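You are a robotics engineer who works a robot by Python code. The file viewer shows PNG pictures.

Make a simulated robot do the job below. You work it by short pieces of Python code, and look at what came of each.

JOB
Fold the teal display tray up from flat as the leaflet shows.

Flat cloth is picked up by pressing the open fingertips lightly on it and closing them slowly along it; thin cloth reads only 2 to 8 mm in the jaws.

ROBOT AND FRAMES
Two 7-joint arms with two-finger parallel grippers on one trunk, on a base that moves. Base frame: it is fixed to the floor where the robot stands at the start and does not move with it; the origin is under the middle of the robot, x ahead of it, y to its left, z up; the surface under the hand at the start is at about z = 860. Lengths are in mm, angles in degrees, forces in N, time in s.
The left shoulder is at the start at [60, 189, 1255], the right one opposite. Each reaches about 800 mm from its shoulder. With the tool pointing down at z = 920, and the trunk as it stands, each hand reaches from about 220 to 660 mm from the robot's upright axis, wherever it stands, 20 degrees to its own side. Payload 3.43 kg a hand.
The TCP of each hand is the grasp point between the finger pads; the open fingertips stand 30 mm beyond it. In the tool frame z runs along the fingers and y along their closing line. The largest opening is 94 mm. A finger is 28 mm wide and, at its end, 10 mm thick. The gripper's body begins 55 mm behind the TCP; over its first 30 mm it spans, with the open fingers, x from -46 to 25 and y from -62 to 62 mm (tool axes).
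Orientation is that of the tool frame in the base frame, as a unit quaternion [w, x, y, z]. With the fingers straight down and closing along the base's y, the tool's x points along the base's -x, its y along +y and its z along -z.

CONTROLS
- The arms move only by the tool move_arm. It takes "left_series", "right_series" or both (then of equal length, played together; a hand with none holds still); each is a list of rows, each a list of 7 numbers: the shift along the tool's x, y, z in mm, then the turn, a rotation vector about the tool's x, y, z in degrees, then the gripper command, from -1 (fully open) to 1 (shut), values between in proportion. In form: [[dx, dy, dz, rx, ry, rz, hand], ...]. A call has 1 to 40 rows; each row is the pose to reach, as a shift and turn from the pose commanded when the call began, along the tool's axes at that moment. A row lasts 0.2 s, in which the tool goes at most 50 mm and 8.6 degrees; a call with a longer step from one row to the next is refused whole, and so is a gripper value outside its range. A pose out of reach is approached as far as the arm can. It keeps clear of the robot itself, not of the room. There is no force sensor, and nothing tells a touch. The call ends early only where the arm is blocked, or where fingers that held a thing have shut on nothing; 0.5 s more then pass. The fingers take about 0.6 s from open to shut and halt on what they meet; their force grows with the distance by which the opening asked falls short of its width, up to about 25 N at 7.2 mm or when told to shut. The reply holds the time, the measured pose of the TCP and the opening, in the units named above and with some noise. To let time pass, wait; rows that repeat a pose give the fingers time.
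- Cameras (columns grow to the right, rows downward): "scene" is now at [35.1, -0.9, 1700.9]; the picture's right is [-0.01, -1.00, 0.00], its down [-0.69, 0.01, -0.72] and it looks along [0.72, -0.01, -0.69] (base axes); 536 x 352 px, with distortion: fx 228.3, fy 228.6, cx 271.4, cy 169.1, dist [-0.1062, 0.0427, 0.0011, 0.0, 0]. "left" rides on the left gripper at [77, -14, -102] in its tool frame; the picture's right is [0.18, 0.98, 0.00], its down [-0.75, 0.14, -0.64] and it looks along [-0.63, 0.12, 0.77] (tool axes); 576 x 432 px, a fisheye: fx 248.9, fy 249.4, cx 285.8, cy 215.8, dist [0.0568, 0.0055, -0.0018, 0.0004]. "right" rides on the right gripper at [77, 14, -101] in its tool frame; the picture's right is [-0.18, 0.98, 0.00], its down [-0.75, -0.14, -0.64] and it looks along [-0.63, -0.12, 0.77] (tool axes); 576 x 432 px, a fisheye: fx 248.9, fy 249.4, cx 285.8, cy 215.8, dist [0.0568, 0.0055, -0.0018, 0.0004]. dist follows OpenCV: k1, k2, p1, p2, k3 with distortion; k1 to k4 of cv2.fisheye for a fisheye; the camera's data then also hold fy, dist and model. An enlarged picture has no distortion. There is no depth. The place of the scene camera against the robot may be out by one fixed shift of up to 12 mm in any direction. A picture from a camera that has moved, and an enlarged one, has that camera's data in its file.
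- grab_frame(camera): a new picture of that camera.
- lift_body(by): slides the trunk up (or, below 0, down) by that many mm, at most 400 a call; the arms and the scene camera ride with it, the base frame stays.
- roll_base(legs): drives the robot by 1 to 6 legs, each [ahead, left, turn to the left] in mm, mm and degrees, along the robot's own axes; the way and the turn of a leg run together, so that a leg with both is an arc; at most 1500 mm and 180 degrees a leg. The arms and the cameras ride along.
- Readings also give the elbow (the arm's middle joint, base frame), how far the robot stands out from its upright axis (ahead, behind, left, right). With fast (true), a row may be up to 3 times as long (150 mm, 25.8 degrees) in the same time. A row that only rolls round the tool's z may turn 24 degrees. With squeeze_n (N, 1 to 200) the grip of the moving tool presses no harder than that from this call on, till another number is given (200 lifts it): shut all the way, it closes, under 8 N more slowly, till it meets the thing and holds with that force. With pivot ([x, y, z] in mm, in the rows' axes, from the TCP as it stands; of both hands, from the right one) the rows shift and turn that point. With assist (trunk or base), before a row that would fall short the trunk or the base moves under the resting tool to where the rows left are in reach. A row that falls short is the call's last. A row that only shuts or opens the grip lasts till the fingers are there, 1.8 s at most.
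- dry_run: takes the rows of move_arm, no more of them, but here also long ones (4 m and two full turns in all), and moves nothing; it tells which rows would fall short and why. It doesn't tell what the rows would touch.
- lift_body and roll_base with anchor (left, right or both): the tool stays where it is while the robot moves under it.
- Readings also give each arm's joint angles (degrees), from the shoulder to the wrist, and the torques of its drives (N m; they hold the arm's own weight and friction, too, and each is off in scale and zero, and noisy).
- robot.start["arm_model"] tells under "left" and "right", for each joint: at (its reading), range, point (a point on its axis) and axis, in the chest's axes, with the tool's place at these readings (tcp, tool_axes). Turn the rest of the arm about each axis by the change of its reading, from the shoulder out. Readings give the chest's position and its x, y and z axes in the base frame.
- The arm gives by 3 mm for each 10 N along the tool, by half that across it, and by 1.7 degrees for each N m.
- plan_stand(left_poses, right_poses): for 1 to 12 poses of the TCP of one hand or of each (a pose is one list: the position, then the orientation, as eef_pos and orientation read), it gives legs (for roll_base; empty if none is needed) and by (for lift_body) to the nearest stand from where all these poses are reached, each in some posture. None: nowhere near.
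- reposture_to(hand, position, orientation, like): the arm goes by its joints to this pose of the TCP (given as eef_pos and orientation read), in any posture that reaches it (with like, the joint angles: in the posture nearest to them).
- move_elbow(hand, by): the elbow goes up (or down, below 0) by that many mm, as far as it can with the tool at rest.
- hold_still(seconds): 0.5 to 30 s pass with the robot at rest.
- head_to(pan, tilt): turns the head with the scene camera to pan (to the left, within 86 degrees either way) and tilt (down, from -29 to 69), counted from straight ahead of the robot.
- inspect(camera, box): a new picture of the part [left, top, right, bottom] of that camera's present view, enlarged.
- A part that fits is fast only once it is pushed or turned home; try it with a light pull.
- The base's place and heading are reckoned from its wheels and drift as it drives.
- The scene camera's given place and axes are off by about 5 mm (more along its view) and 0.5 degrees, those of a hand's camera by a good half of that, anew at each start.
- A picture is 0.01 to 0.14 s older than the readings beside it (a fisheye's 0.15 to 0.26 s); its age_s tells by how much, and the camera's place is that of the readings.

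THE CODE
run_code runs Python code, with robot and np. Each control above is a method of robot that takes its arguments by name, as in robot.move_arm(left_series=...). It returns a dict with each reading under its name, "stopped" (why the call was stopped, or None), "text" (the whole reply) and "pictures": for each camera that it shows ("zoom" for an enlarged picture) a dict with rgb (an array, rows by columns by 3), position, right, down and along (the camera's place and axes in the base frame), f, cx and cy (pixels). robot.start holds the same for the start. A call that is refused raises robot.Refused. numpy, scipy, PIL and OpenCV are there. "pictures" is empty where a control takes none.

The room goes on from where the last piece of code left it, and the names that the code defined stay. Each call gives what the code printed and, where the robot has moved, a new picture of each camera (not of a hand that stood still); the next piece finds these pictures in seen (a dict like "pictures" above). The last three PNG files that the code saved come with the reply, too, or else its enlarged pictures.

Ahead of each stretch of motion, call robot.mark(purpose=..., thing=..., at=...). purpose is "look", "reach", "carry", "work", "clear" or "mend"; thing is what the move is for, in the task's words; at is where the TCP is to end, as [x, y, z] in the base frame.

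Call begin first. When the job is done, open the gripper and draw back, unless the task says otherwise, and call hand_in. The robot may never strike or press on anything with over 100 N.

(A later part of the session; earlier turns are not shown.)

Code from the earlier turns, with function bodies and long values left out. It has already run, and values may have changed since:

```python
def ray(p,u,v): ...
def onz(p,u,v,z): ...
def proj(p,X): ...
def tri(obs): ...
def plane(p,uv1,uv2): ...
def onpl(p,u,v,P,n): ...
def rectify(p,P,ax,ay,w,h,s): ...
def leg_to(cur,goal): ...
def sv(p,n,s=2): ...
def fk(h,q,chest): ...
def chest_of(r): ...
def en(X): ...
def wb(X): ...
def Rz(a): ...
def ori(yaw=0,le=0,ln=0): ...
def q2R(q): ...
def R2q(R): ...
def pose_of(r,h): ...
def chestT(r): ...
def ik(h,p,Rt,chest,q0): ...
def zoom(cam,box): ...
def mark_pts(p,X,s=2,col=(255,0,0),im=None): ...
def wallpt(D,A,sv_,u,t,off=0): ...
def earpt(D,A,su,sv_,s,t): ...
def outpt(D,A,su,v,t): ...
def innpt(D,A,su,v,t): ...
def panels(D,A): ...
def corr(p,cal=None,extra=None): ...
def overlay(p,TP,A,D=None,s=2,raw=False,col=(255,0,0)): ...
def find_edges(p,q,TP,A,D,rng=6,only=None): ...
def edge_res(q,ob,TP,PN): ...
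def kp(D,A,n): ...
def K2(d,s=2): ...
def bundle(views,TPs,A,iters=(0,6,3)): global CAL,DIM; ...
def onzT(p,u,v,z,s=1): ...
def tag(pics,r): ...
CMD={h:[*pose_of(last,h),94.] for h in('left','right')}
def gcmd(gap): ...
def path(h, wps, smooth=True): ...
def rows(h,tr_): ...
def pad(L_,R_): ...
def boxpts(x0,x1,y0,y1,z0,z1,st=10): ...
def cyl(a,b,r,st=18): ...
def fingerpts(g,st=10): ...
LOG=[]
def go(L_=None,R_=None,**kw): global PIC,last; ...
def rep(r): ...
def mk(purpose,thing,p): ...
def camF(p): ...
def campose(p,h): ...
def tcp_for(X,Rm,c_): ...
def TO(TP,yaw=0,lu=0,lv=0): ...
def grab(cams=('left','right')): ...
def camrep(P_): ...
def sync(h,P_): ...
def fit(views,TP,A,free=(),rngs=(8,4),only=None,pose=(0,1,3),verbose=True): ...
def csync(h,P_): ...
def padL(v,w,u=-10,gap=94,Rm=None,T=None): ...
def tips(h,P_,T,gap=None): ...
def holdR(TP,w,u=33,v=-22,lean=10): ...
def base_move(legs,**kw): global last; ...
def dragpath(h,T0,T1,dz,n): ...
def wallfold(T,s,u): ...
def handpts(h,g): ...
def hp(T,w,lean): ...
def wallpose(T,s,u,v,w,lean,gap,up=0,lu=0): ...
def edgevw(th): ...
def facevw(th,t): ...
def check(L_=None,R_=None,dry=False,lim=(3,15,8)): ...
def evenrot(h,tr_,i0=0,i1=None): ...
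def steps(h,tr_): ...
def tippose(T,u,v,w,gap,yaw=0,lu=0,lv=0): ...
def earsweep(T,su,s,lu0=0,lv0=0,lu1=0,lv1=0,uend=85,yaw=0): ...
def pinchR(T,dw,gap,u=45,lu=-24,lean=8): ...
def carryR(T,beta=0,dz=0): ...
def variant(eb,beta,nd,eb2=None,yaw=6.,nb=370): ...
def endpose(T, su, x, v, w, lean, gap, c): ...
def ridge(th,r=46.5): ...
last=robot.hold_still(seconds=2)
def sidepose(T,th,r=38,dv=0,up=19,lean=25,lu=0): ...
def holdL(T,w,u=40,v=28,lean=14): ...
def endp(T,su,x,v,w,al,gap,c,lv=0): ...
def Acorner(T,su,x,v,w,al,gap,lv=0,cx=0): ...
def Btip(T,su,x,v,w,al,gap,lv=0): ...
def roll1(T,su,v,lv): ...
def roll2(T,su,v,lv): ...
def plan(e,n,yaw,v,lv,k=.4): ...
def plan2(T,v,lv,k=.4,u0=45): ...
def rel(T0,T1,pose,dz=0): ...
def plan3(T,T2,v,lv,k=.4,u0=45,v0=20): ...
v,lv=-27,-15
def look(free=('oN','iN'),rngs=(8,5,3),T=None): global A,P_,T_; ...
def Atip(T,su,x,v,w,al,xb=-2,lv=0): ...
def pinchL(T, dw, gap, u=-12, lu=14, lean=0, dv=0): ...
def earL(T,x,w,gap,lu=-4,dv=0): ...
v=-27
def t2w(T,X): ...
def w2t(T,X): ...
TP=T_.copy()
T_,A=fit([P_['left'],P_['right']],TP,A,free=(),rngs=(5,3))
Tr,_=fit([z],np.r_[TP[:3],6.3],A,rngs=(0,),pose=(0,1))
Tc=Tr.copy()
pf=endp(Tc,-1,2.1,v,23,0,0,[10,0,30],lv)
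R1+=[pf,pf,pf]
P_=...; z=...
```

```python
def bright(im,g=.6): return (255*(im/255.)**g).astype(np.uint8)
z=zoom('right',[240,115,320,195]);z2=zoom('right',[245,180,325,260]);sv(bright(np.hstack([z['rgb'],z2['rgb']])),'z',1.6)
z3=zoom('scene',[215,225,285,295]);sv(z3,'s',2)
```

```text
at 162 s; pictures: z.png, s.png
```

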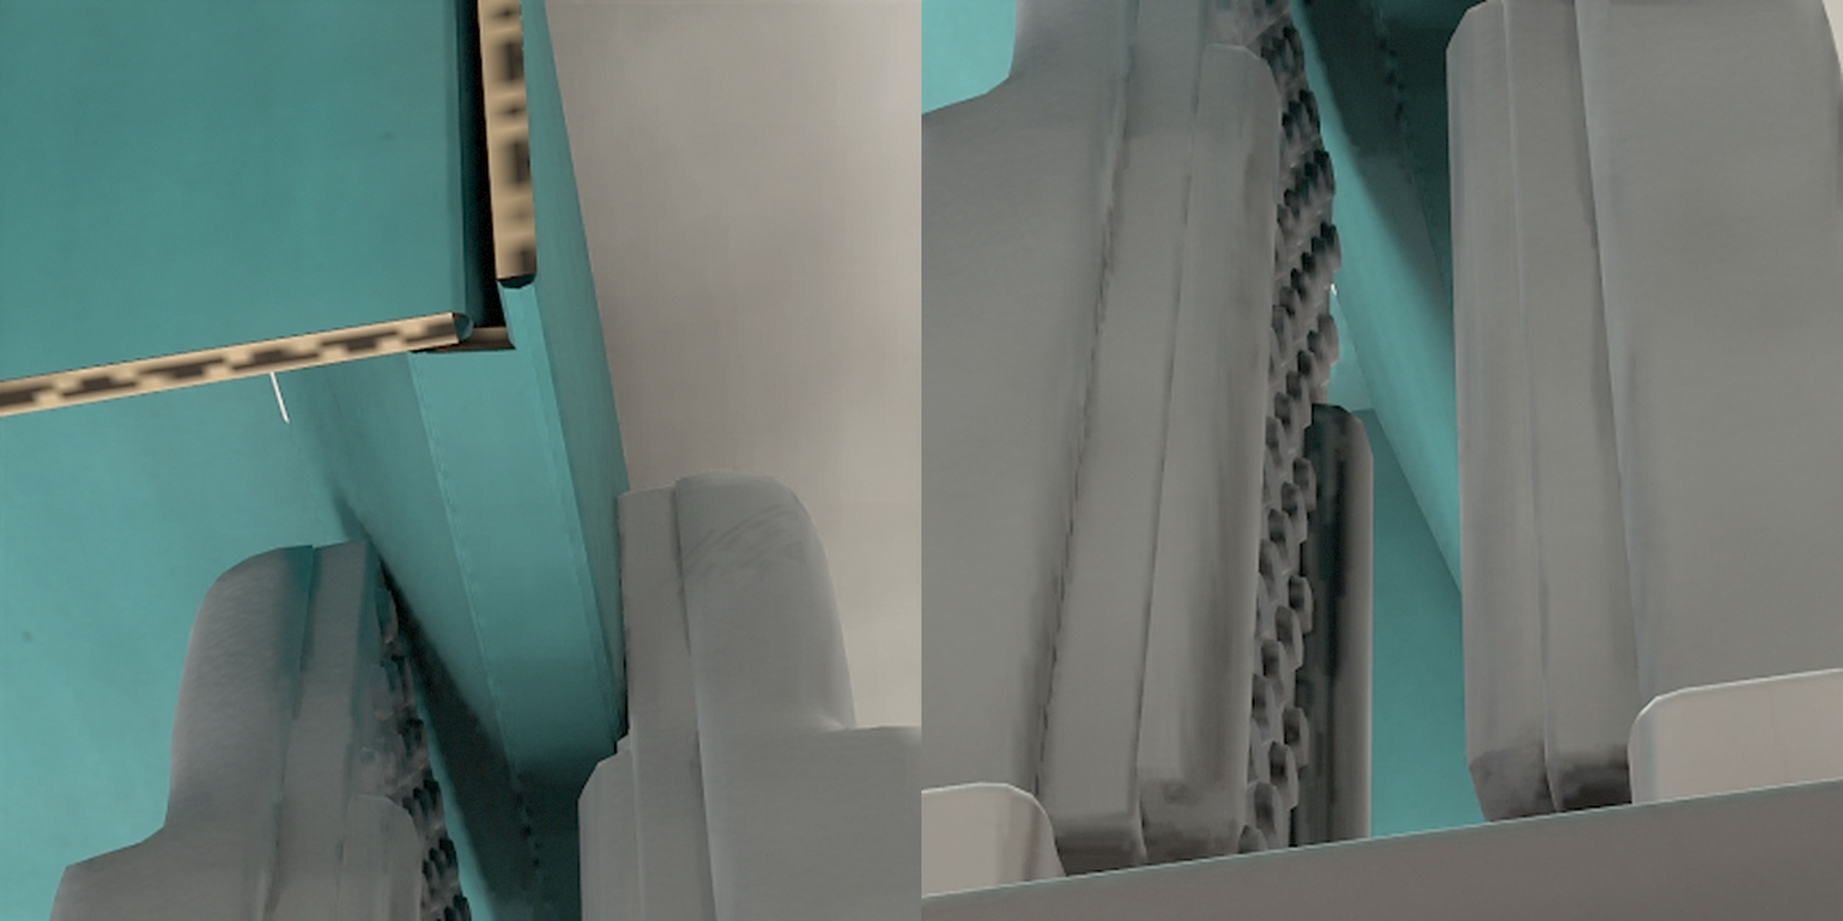

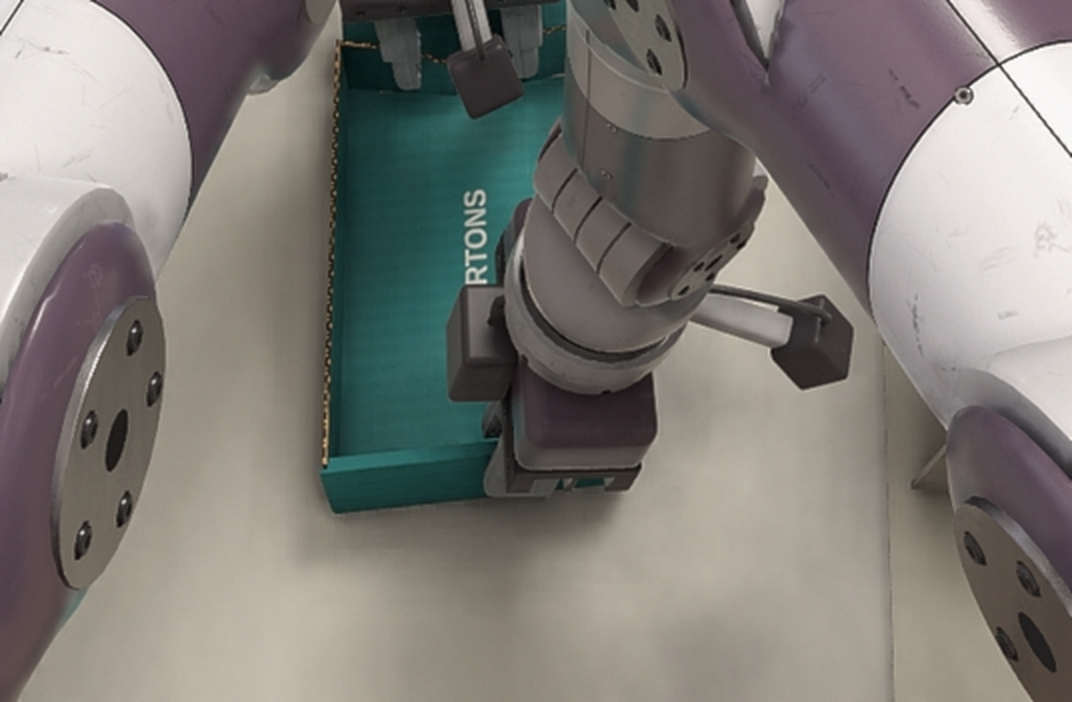

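```python
def pin(T,su,x,v,w,al,g,lv): return endp(T,su,x,v,w,al,g,[10 if lv else 0,0,30],lv)
R1=[pin(TP,-1,x,v,w,al,g,lv) for x,w,al,g in[(7,23,0,18),(7.3,20,0,18),(7.3,14,0,18),(7,9.5,0,18),(5,9.5,0,0),(2.5,10,-1.5,0),(1,10,-3.5,0),(-.3,10,-5.5,0)]]
L1=[earL(TP,14.5,35,45,lu,1.6) for lu in np.linspace(-3,0,8)]
if check(L1,R1,dry=True,lim=(0,15,8)):
    mk('work','near inner wall of the tray',R1[-1][0])
    r=go(L1,R1);print(r['text'][-200:])
    P_=grab();camrep(P_);print(tips('right',P_,TP))
    z=zoom('right',[210,75,350,215]);sv(bright(z['rgb']),'z',2)
    overlay(P_['left'],TP,A).save('l.png');overlay(P_['right'],TP,A).save('r.png')
```

```text
8 rows {'hands': (5, 0, (526, 372, 1033)), 'leaf': (54, 3), 'wall': (45, 0), 'ik': (0.0, 7), 'dq': (10, 0)} {'left': array([-7.9, 96.7,  0.2, 39.4, -0. , 43.8, 13.9]), 'right': array([ -30. ,   94. ,  -13. ,   85. , -127.6,  -20.3,   64.3])}
every row is in reach
t 163.5 stopped None chest [  63.3  276.2 1374.3]
  left [639.4 393.6 930.2] err [-2.5 -2.1  4.4] [ 0.1 -0.3  0. ] gap 44.4 q [-8.2 95.   1.1 41.2 -0.2 42.4 14.3] tq [1.0, -10.38, -5.54, -1.64, -0.07, -0.08, -0.05]
  right [466.8 350.5 913. ] err [ 4.1  1.5 10.8] [ 0.1 -1.6  0.2] gap 14.7 q [ -30.2   92.3  -12.8   86.7 -125.4  -18.7   61.8] tq [-0.92, -4.66, -0.2, 1.31, -0.16, -0.07, 0.1]
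]
stands out: [624.0, 250.0, 267.0, 279.0]
chest position: [222.1, 176.0, 1374.3]
chest axes: [[0.7834, -0.6215, 0.0006], [0.6215, 0.7834, 0.0004], [-0.0007, 0.0001, 1.0]]
head pan, tilt: [-0.6, 44.0]
 cam left [640.1 394.3 931.4] err [-1.8 -1.4  5.6] [ 0.1 -0.3  0.1]
 cam right [467.  350.  911.6] err [4.2 0.9 9.4] [-0.  -1.8  0.1]
[[-102.6  -30.5   18.7]
 [-102.2   -3.5   25.9]
 [ -87.9  -30.5   17.8]
 [ -87.5   -3.4   24.9]]
at 164 s; pictures: scene, right, left, z.png, l.png, r.png
```

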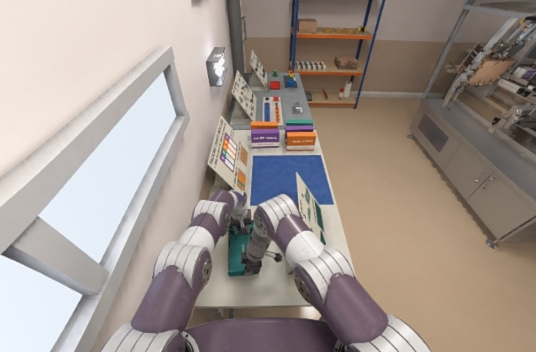

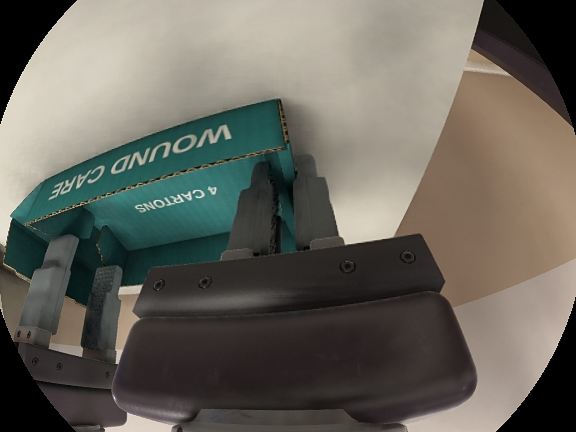

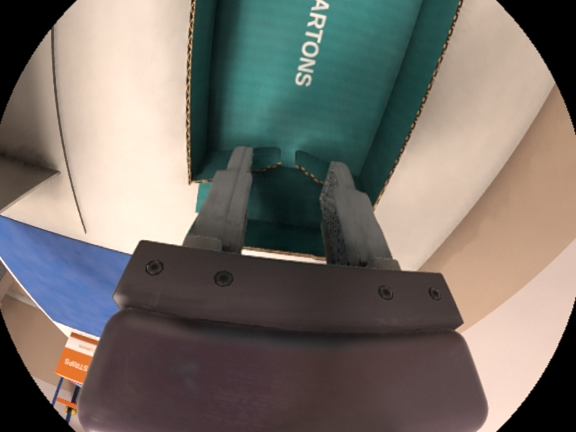

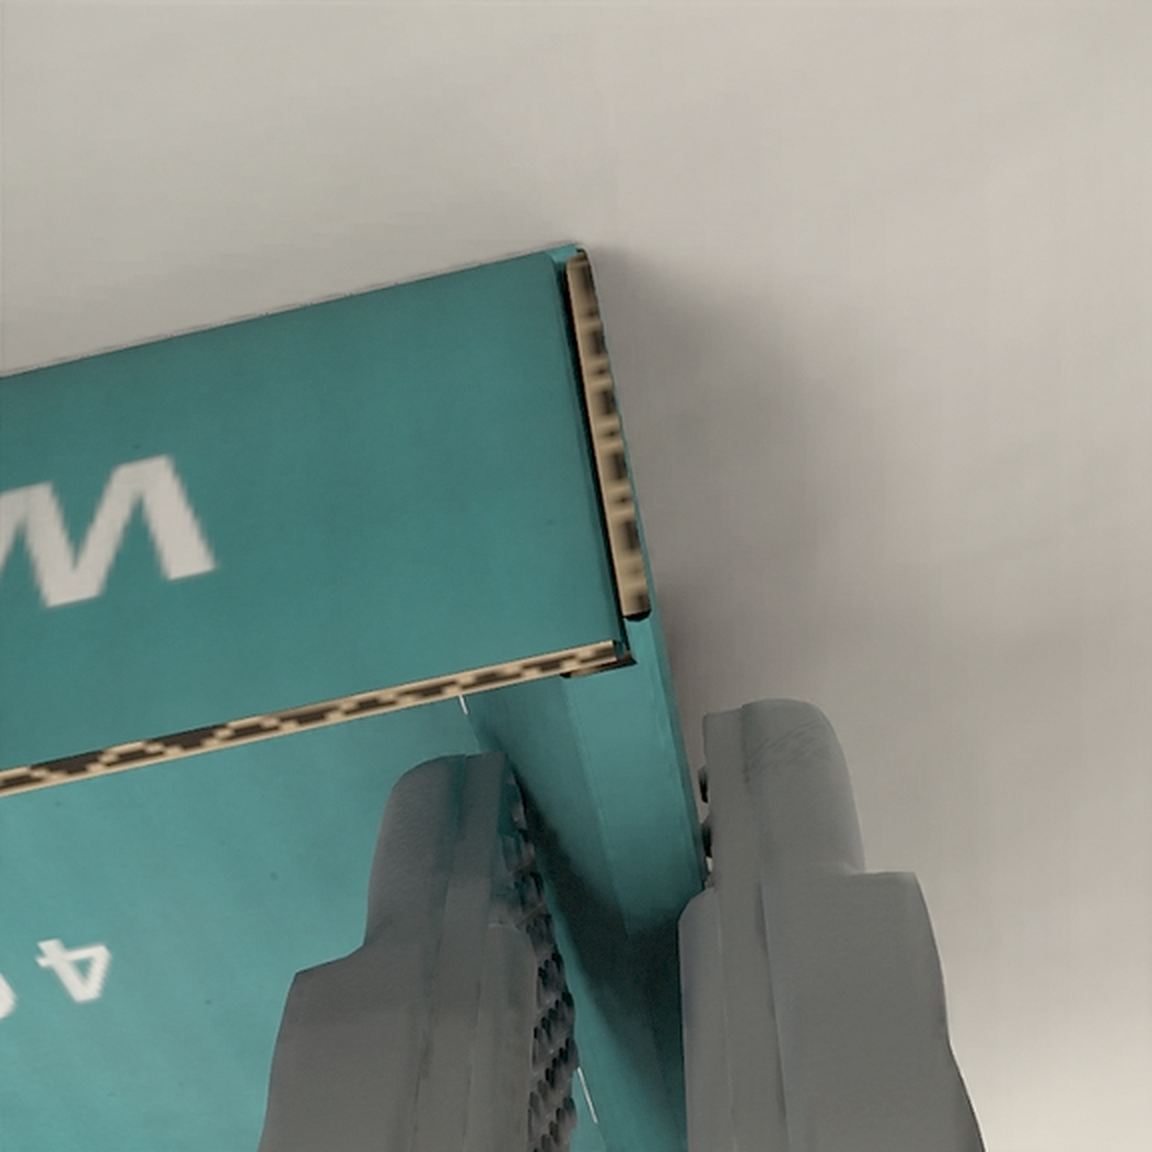

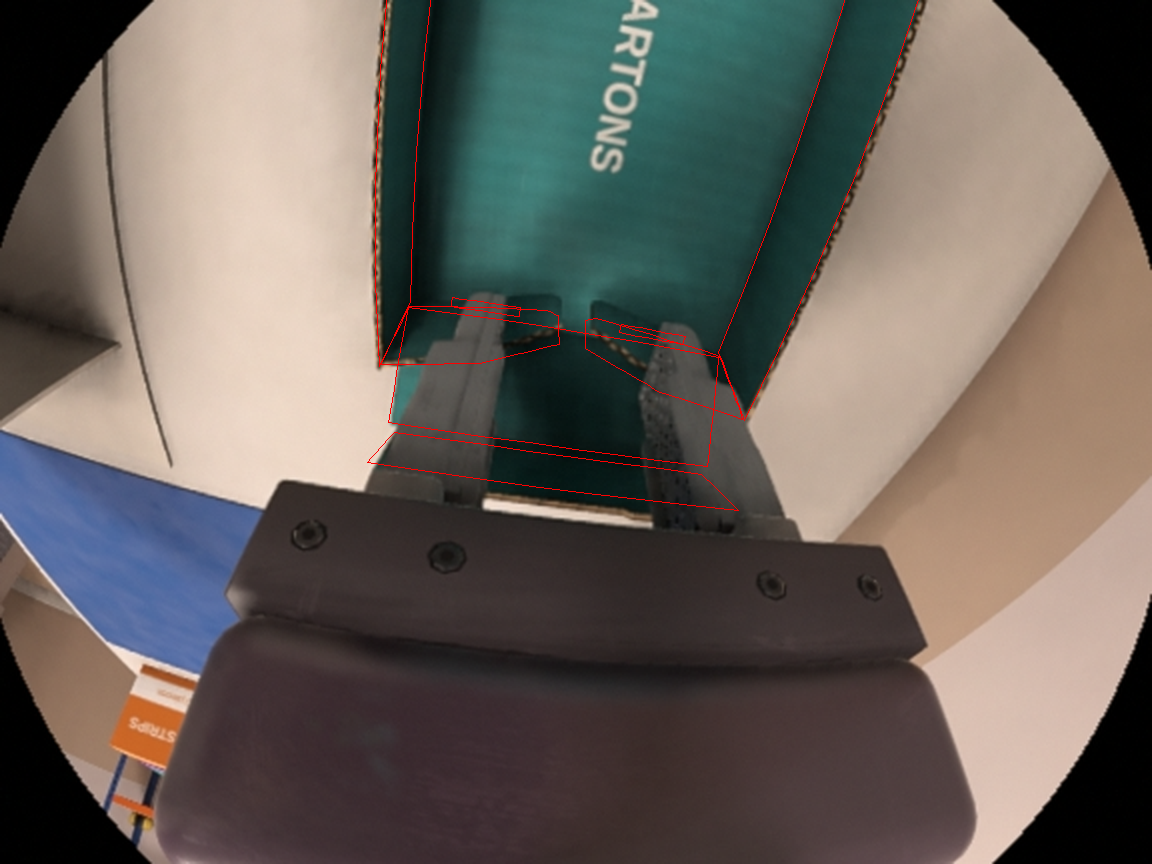

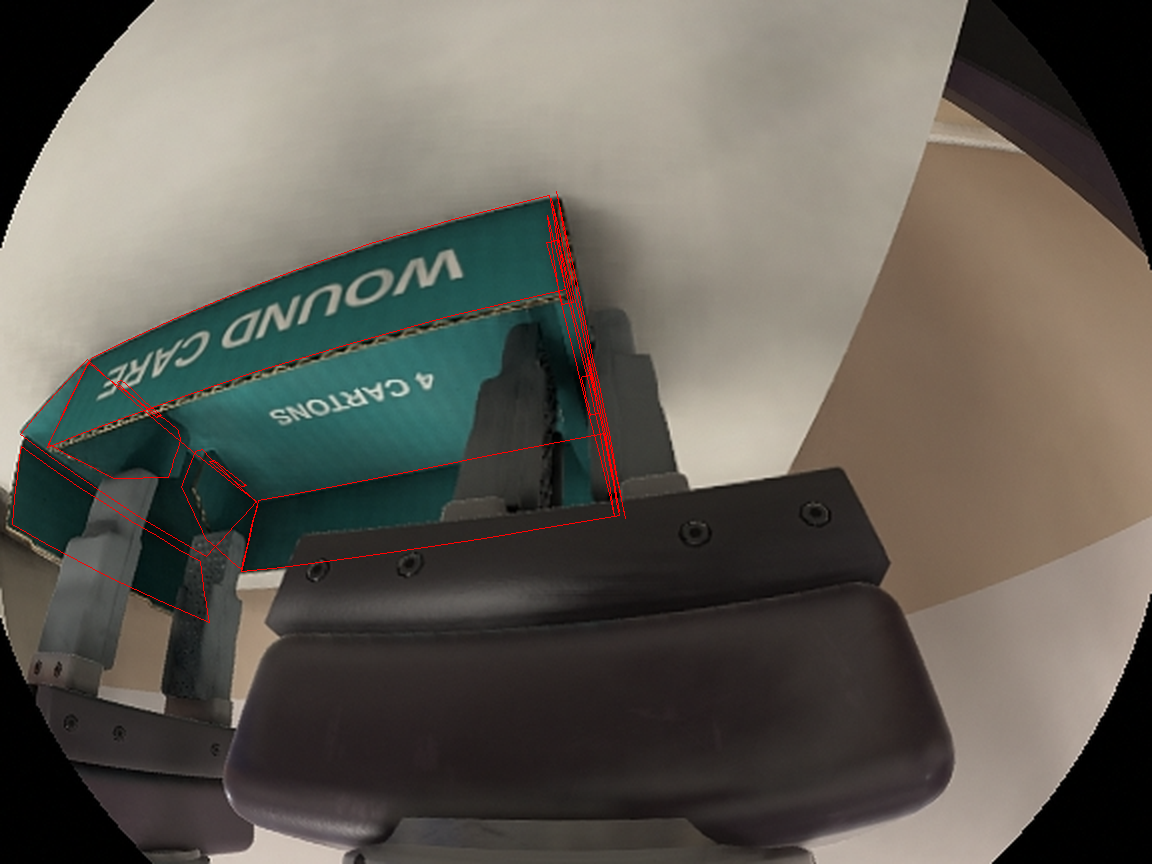

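```python
R1=[Btip(TP,-1,xb,v,w,al,g,lv) for xb,w,al,g in[(-2,20,0,20),(-1,21,8,21),(-1,17,9,21),(-1,11,9,21),(-1.2,7,4,21),(-4.1,6.3,-2,24),(-7.3,7,-7,24)]]
R1+=[pin(TP,-1,x,v,w,al,g,lv) for x,w,al,g in[(2.5,5.5,-7,17),(0.5,6,-6,0),(-.3,6.5,-5,0),(0,6.5,-4.5,0)]]
print(steps('right',R1))
if check(None,R1,dry=True,lim=(0,15,8)):
    mk('work','near inner wall of the tray',R1[-1][0])
    r=go(None,R1);print(r['text'][-200:])
    P_=grab();camrep(P_);print(tips('right',P_,TP))
    z=zoom('right',[210,85,350,225]);sv(bright(z['rgb']),'z',2)
    overlay(P_['left'],TP,A).save('l.png');overlay(P_['right'],TP,A).save('r.png')
```

```text
(np.float64(11.434523208645022), np.float64(8.0))
11 rows {'hands': (6, 5, (532, 372, 1014)), 'leaf': (53, 4), 'wall': (44, 0), 'ik': (0.0, 10), 'dq': (56, 1)} {'left': array([-7.9, 98. , -0.6, 37.9,  0. , 44.8, 13.9]), 'right': array([ -30. ,   91.8,   -7.1,   81.8, -125.8,  -19.3,   62.2])}
every row is in reach
t 166.5 stopped None chest [  66.7  275.9 1374.5]
  left [642.8 393.5 929.9] err [ 0.9 -2.1  4.1] [-0.  -0.5  0.1] gap 44.3 q [-8.1 94.5  1.4 41.6 -0.2 42.  14.3] tq [0.12, -10.43, -4.49, -0.93, -0.1, 0.19, -0.04]
  right [463.5 350.1 899.9] err [1.  1.  1.1] [ 0.1 -0.2  0.2] gap 10.4 q [ -30.2   94.   -12.6   85.6 -123.5  -18.6   59.9] tq [-0.15, -16.12, -7.6, -2.25, 0.19, -0.01, 0.08]
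]
stands out: [626.0, 250.0, 267.0, 278.0]
chest position: [224.6, 173.6, 1374.5]
chest axes: [[0.7834, -0.6216, -0.001], [0.6216, 0.7834, 0.0001], [0.0007, -0.0007, 1.0]]
head pan, tilt: [-0.6, 44.0]
 cam left [642.7 394.  931. ] err [ 0.8 -1.6  5.2] [ 0.  -0.4  0. ]
 cam right [464.2 348.6 899.3] err [ 1.7 -0.4  0.5] [ 0.  -0.2  0.2]
[[-103.7  -31.5    6.3]
 [-103.2   -4.4   13.6]
 [ -93.3  -31.4    5.6]
 [ -92.8   -4.4   12.8]]
at 167 s; pictures: scene, right, z.png, l.png, r.png
```

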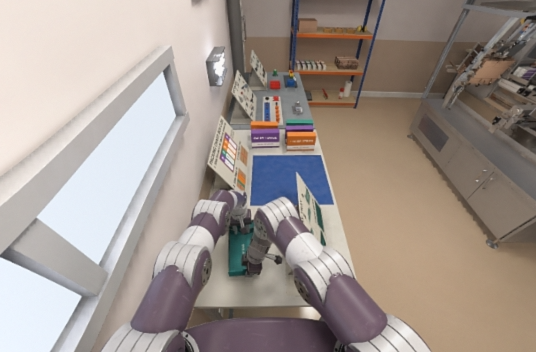

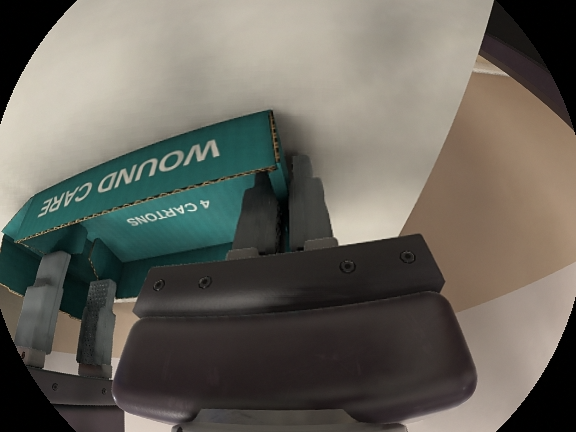

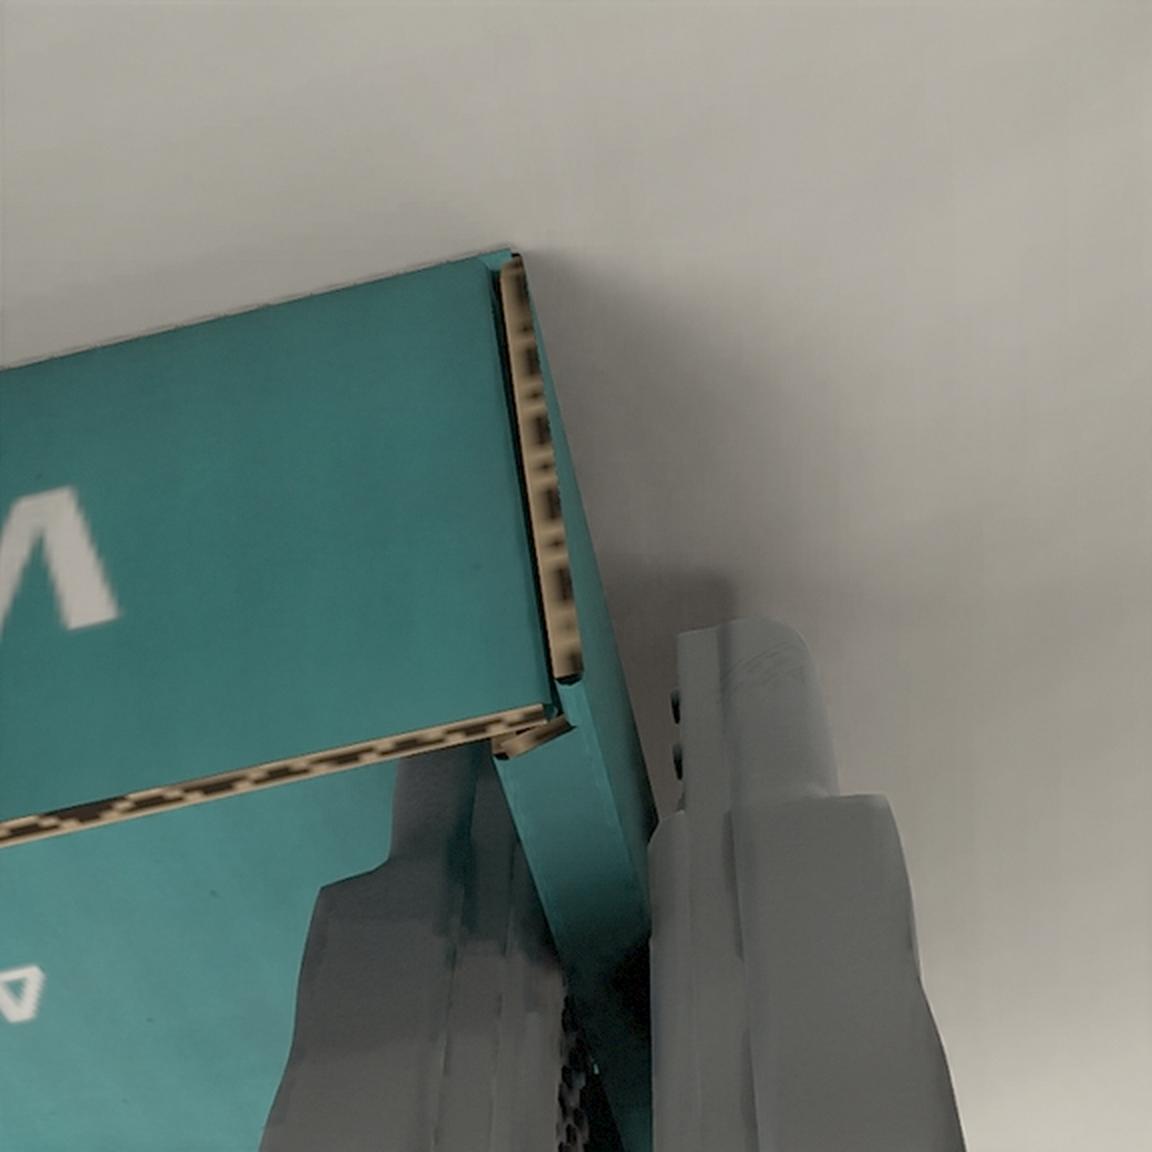

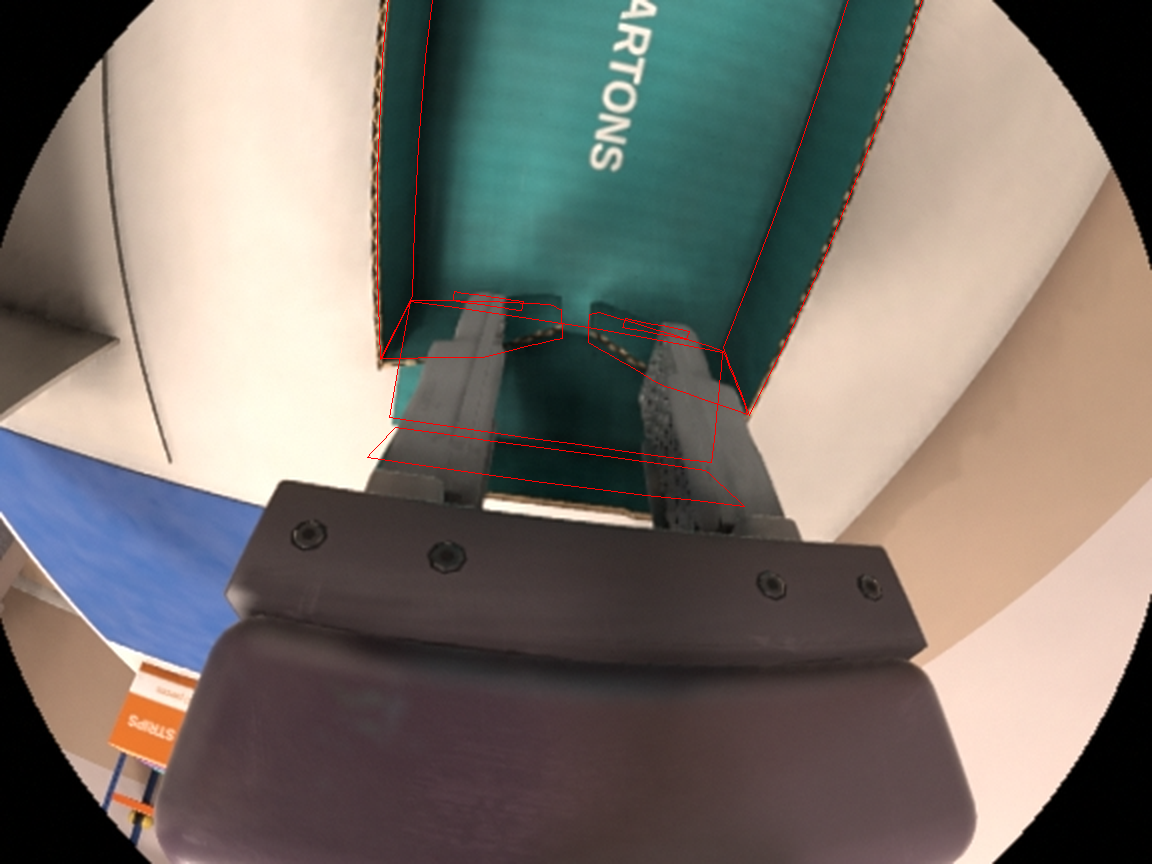

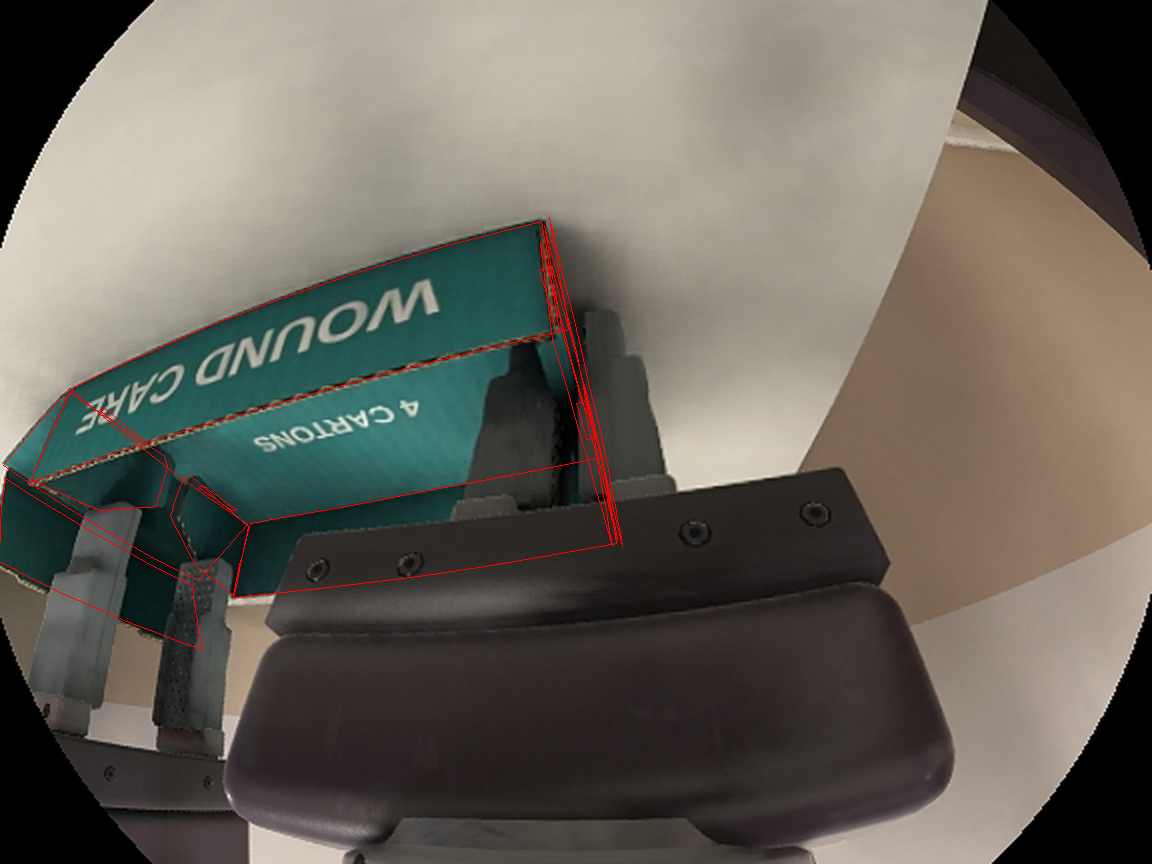

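```python
z=zoom('right',[255,185,315,245]);z2=zoom('right',[255,215,315,275]);sv(bright(np.hstack([z['rgb'],z2['rgb']]),.5),'z',1.6)
z3=zoom('scene',[222,250,262,285]);sv(z3,'s',2)
print(last['text'])
```

```text
time_s: 166.5
left_eef_pos: [747.7, -94.8, 929.9]
left_orientation: [0.004, 0.278, 0.961, -0.002]
left_finger_gap: 44.3
left_joint angles: [-8.1, 94.5, 1.4, 41.6, -0.2, 42.0, 14.3]
left_joint torques: [0.12, -10.43, -4.49, -0.93, -0.1, 0.19, -0.04]
left_elbow: [601.7, 59.0, 1313.0]
right_eef_pos: [580.6, -16.6, 899.9]
right_orientation: [0.097, -0.475, 0.87, 0.096]
right_finger_gap: 10.4
right_joint angles: [-30.2, 94.0, -12.6, 85.6, -123.5, -18.6, 59.9]
right_joint torques: [-0.15, -16.12, -7.6, -2.25, 0.19, -0.01, 0.08]
right_elbow: [470.2, -55.1, 1351.5]
right joints allow a turn about the tool's z of: [110.0, -230.0]
trunk travel left (down, up): [-947.0, 43.0]
robot x, y, heading: [222.0, 176.7, -38.6]
stands out: [626.0, 250.0, 267.0, 278.0]
chest position: [224.6, 173.6, 1374.5]
chest axes: [[0.7834, -0.6216, -0.001], [0.6216, 0.7834, 0.0001], [0.0007, -0.0007, 1.0]]
head pan, tilt: [-0.6, 44.0]
at 167 s; pictures: z.png, s.png
```

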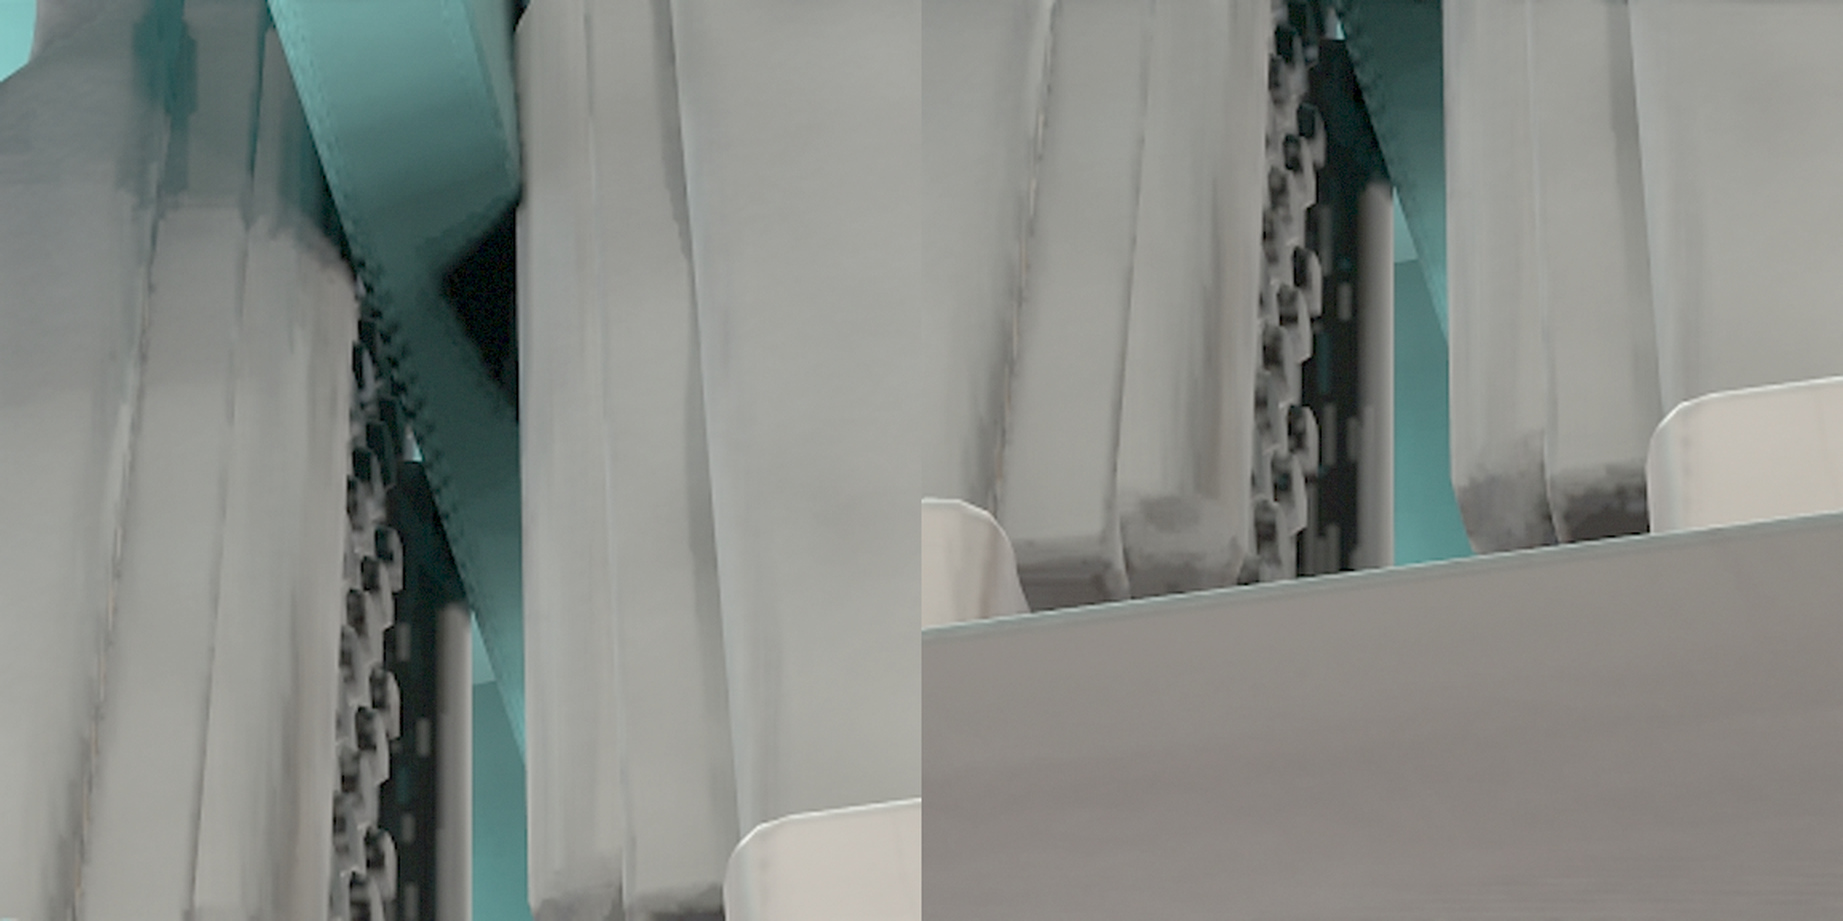

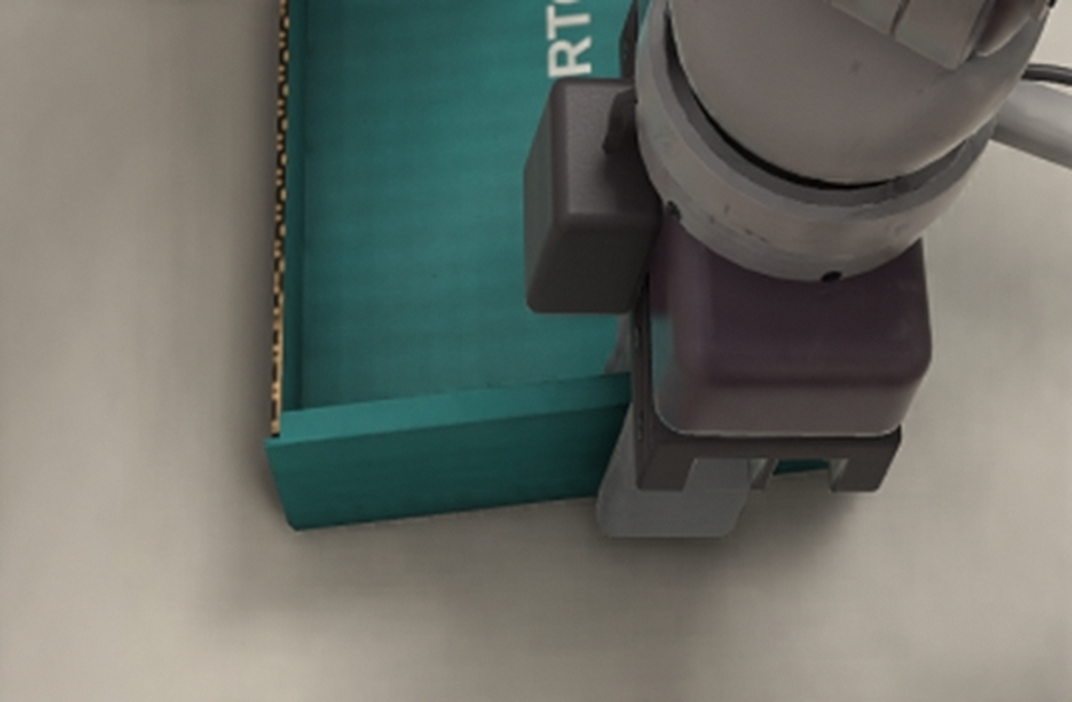

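```python
R1=[pin(TP,-1,x,v,w,al,0,lv) for x,w,al in[(-1,5,-6.5),(-2.5,2,-8),(-3.5,-1.5,-8.5),(-4.5,-4,-9),(-4.5,-4,-9)]]
if check(None,R1,dry=True,lim=(0,15,8)):
    mk('work','near inner wall of the tray',R1[-1][0])
    r=go(None,R1);print(r['text'][-200:])
    P_=grab();camrep(P_);print(tips('right',P_,TP))
    z=zoom('right',[210,85,350,225]);sv(bright(z['rgb']),'z',2)
    z3=zoom('scene',[222,250,262,285]);sv(z3,'s',2)
```

```text
5 rows {'hands': (7, 0, (535, 373, 1007)), 'leaf': (50, 3), 'wall': (45, 0), 'ik': (0.0, 4), 'dq': (7, 0)} {'left': array([-7.9, 96.3,  0.6, 39.8,  0. , 43.3, 13.9]), 'right': array([ -29.5,   97.9,  -13.4,   79.3, -135.2,  -25. ,   72.3])}
every row is in reach
t 167.6 stopped None chest [  63.6  276.7 1374.9]
  left [641.1 394.1 929.3] err [-0.8 -1.6  3.5] [ 0.  -0.6  0. ] gap 44.7 q [-8.1 95.1  1.1 41.1 -0.2 42.2 14.3] tq [-0.24, -10.72, -4.47, -0.97, 0.15, 0.47, -0.05]
  right [463.9 350.1 899.4] err [ 3.4  1.3 11.4] [ 0.3 -2.3  0.3] gap 11.4 q [ -29.7   95.5  -13.1   82.  -132.6  -22.6   69.1] tq [-1.25, -4.13, 0.02, 0.85, 0.15, 0.27, 0.2]
]
stands out: [624.0, 250.0, 267.0, 279.0]
chest position: [222.6, 176.2, 1374.9]
chest axes: [[0.7833, -0.6216, 0.0009], [0.6216, 0.7833, 0.0007], [-0.0011, 0.0001, 1.0]]
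head pan, tilt: [-0.6, 44.0]
 cam left [640.2 393.5 930.4] err [-1.7 -2.1  4.6] [ 0.1 -0.5 -0. ]
 cam right [464.3 348.7 898.5] err [ 3.8 -0.1 10.6] [ 0.2 -2.2  0.2]
[[-105.5  -31.4    6. ]
 [-104.8   -4.4   13.2]
 [ -94.2  -31.4    4.7]
 [ -93.4   -4.4   11.9]]
at 168 s; pictures: scene, z.png, s.png
```

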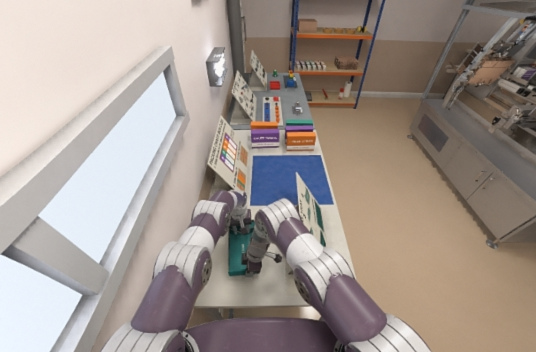

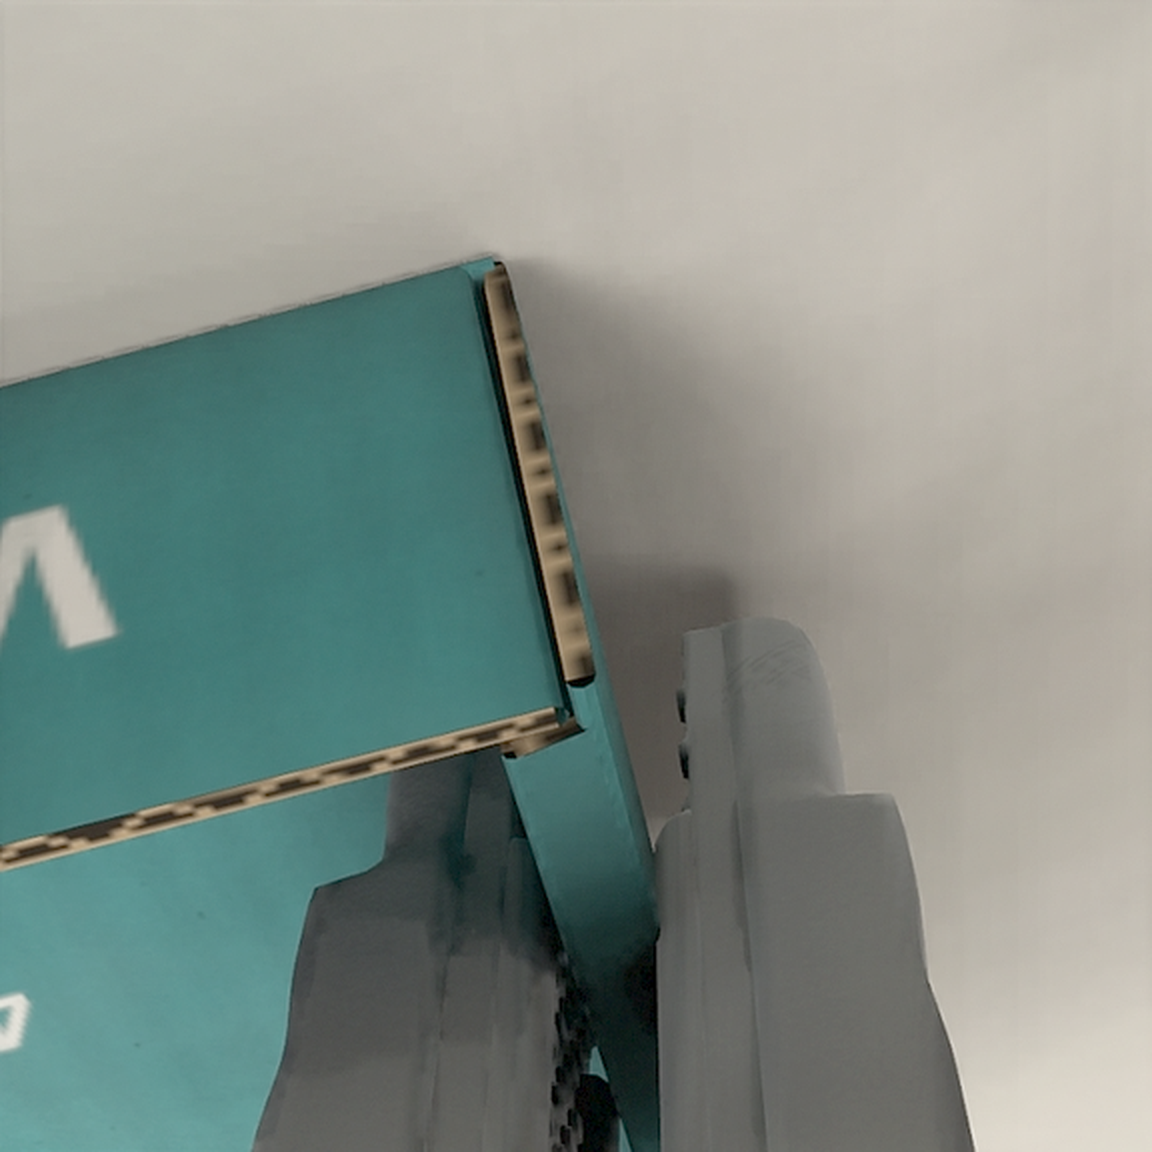

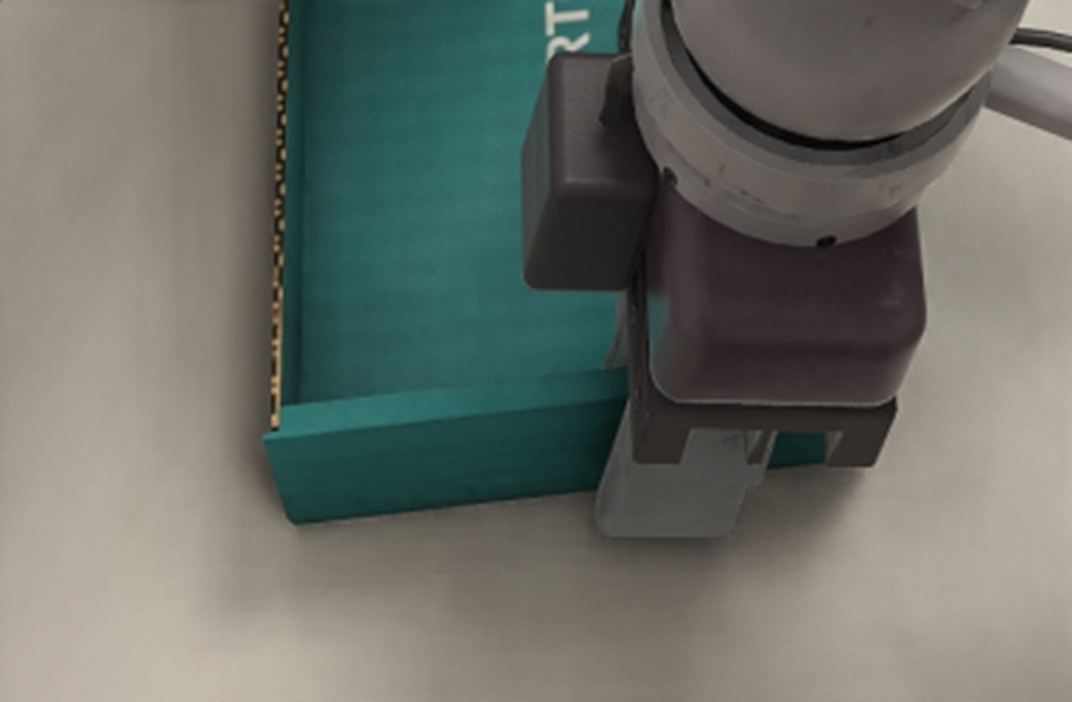

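```python
print([i for i,r in enumerate(LOG) if 'click' in r['text'].lower()], list(last.keys()))
R1=[tuple(CMD['right'])]*3
r=go(None,R1,squeeze_n=12);print(r['text'][-200:])
P_=grab();camrep(P_);print(tips('right',P_,TP))
z=zoom('right',[210,85,350,225]);sv(bright(z['rgb']),'z',2)
z3=zoom('scene',[222,250,262,285]);sv(z3,'s',2)
```

```text
[] ['stopped', 'text', 'time_s', 'left_eef_pos', 'left_orientation', 'left_finger_gap', 'left_joint angles', 'left_joint torques', 'left_elbow', 'right_eef_pos', 'right_orientation', 'right_finger_gap', 'right_joint angles', 'right_joint torques', 'right_elbow', "right joints allow a turn about the tool's z of", 'trunk travel left (down, up)', 'robot x, y, heading', 'stands out', 'chest position', 'chest axes', 'head pan, tilt', 'pictures']
t 168.6 stopped None chest [  63.9  275.3 1376.1]
  left [641.2 394.  929.4] err [-0.7 -1.6  3.6] [ 0.  -0.4  0. ] gap 44.9 q [-8.1 94.8  1.2 41.3 -0.2 42.3 14.3] tq [-0.01, -10.26, -5.24, -1.72, 0.01, -0.06, -0.03]
  right [464.3 350.  895.7] err [3.8 1.2 7.7] [ 0.2 -1.5  0.3] gap 12.6 q [ -29.6   96.2  -13.2   80.9 -133.8  -23.6   70.5] tq [-1.68, -6.4, -1.7, 0.5, 0.13, -0.4, 0.16]

stands out: [624.0, 250.0, 267.0, 279.0]
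chest position: [222.0, 174.9, 1376.1]
chest axes: [[0.7834, -0.6215, 0.0002], [0.6215, 0.7834, 0.0006], [-0.0005, -0.0003, 1.0]]
head pan, tilt: [-0.6, 44.0]
 cam left [641.2 393.6 931.1] err [-0.7 -2.1  5.3] [ 0.2 -0.3 -0. ]
 cam right [465.7 349.2 895.7] err [5.2 0.4 7.7] [ 0.1 -1.5  0.3]
[[-105.   -31.1    3.4]
 [-104.2   -4.1   10.5]
 [ -92.5  -31.1    1.7]
 [ -91.7   -4.     8.9]]
at 169 s; pictures: scene, right, z.png, s.png
```

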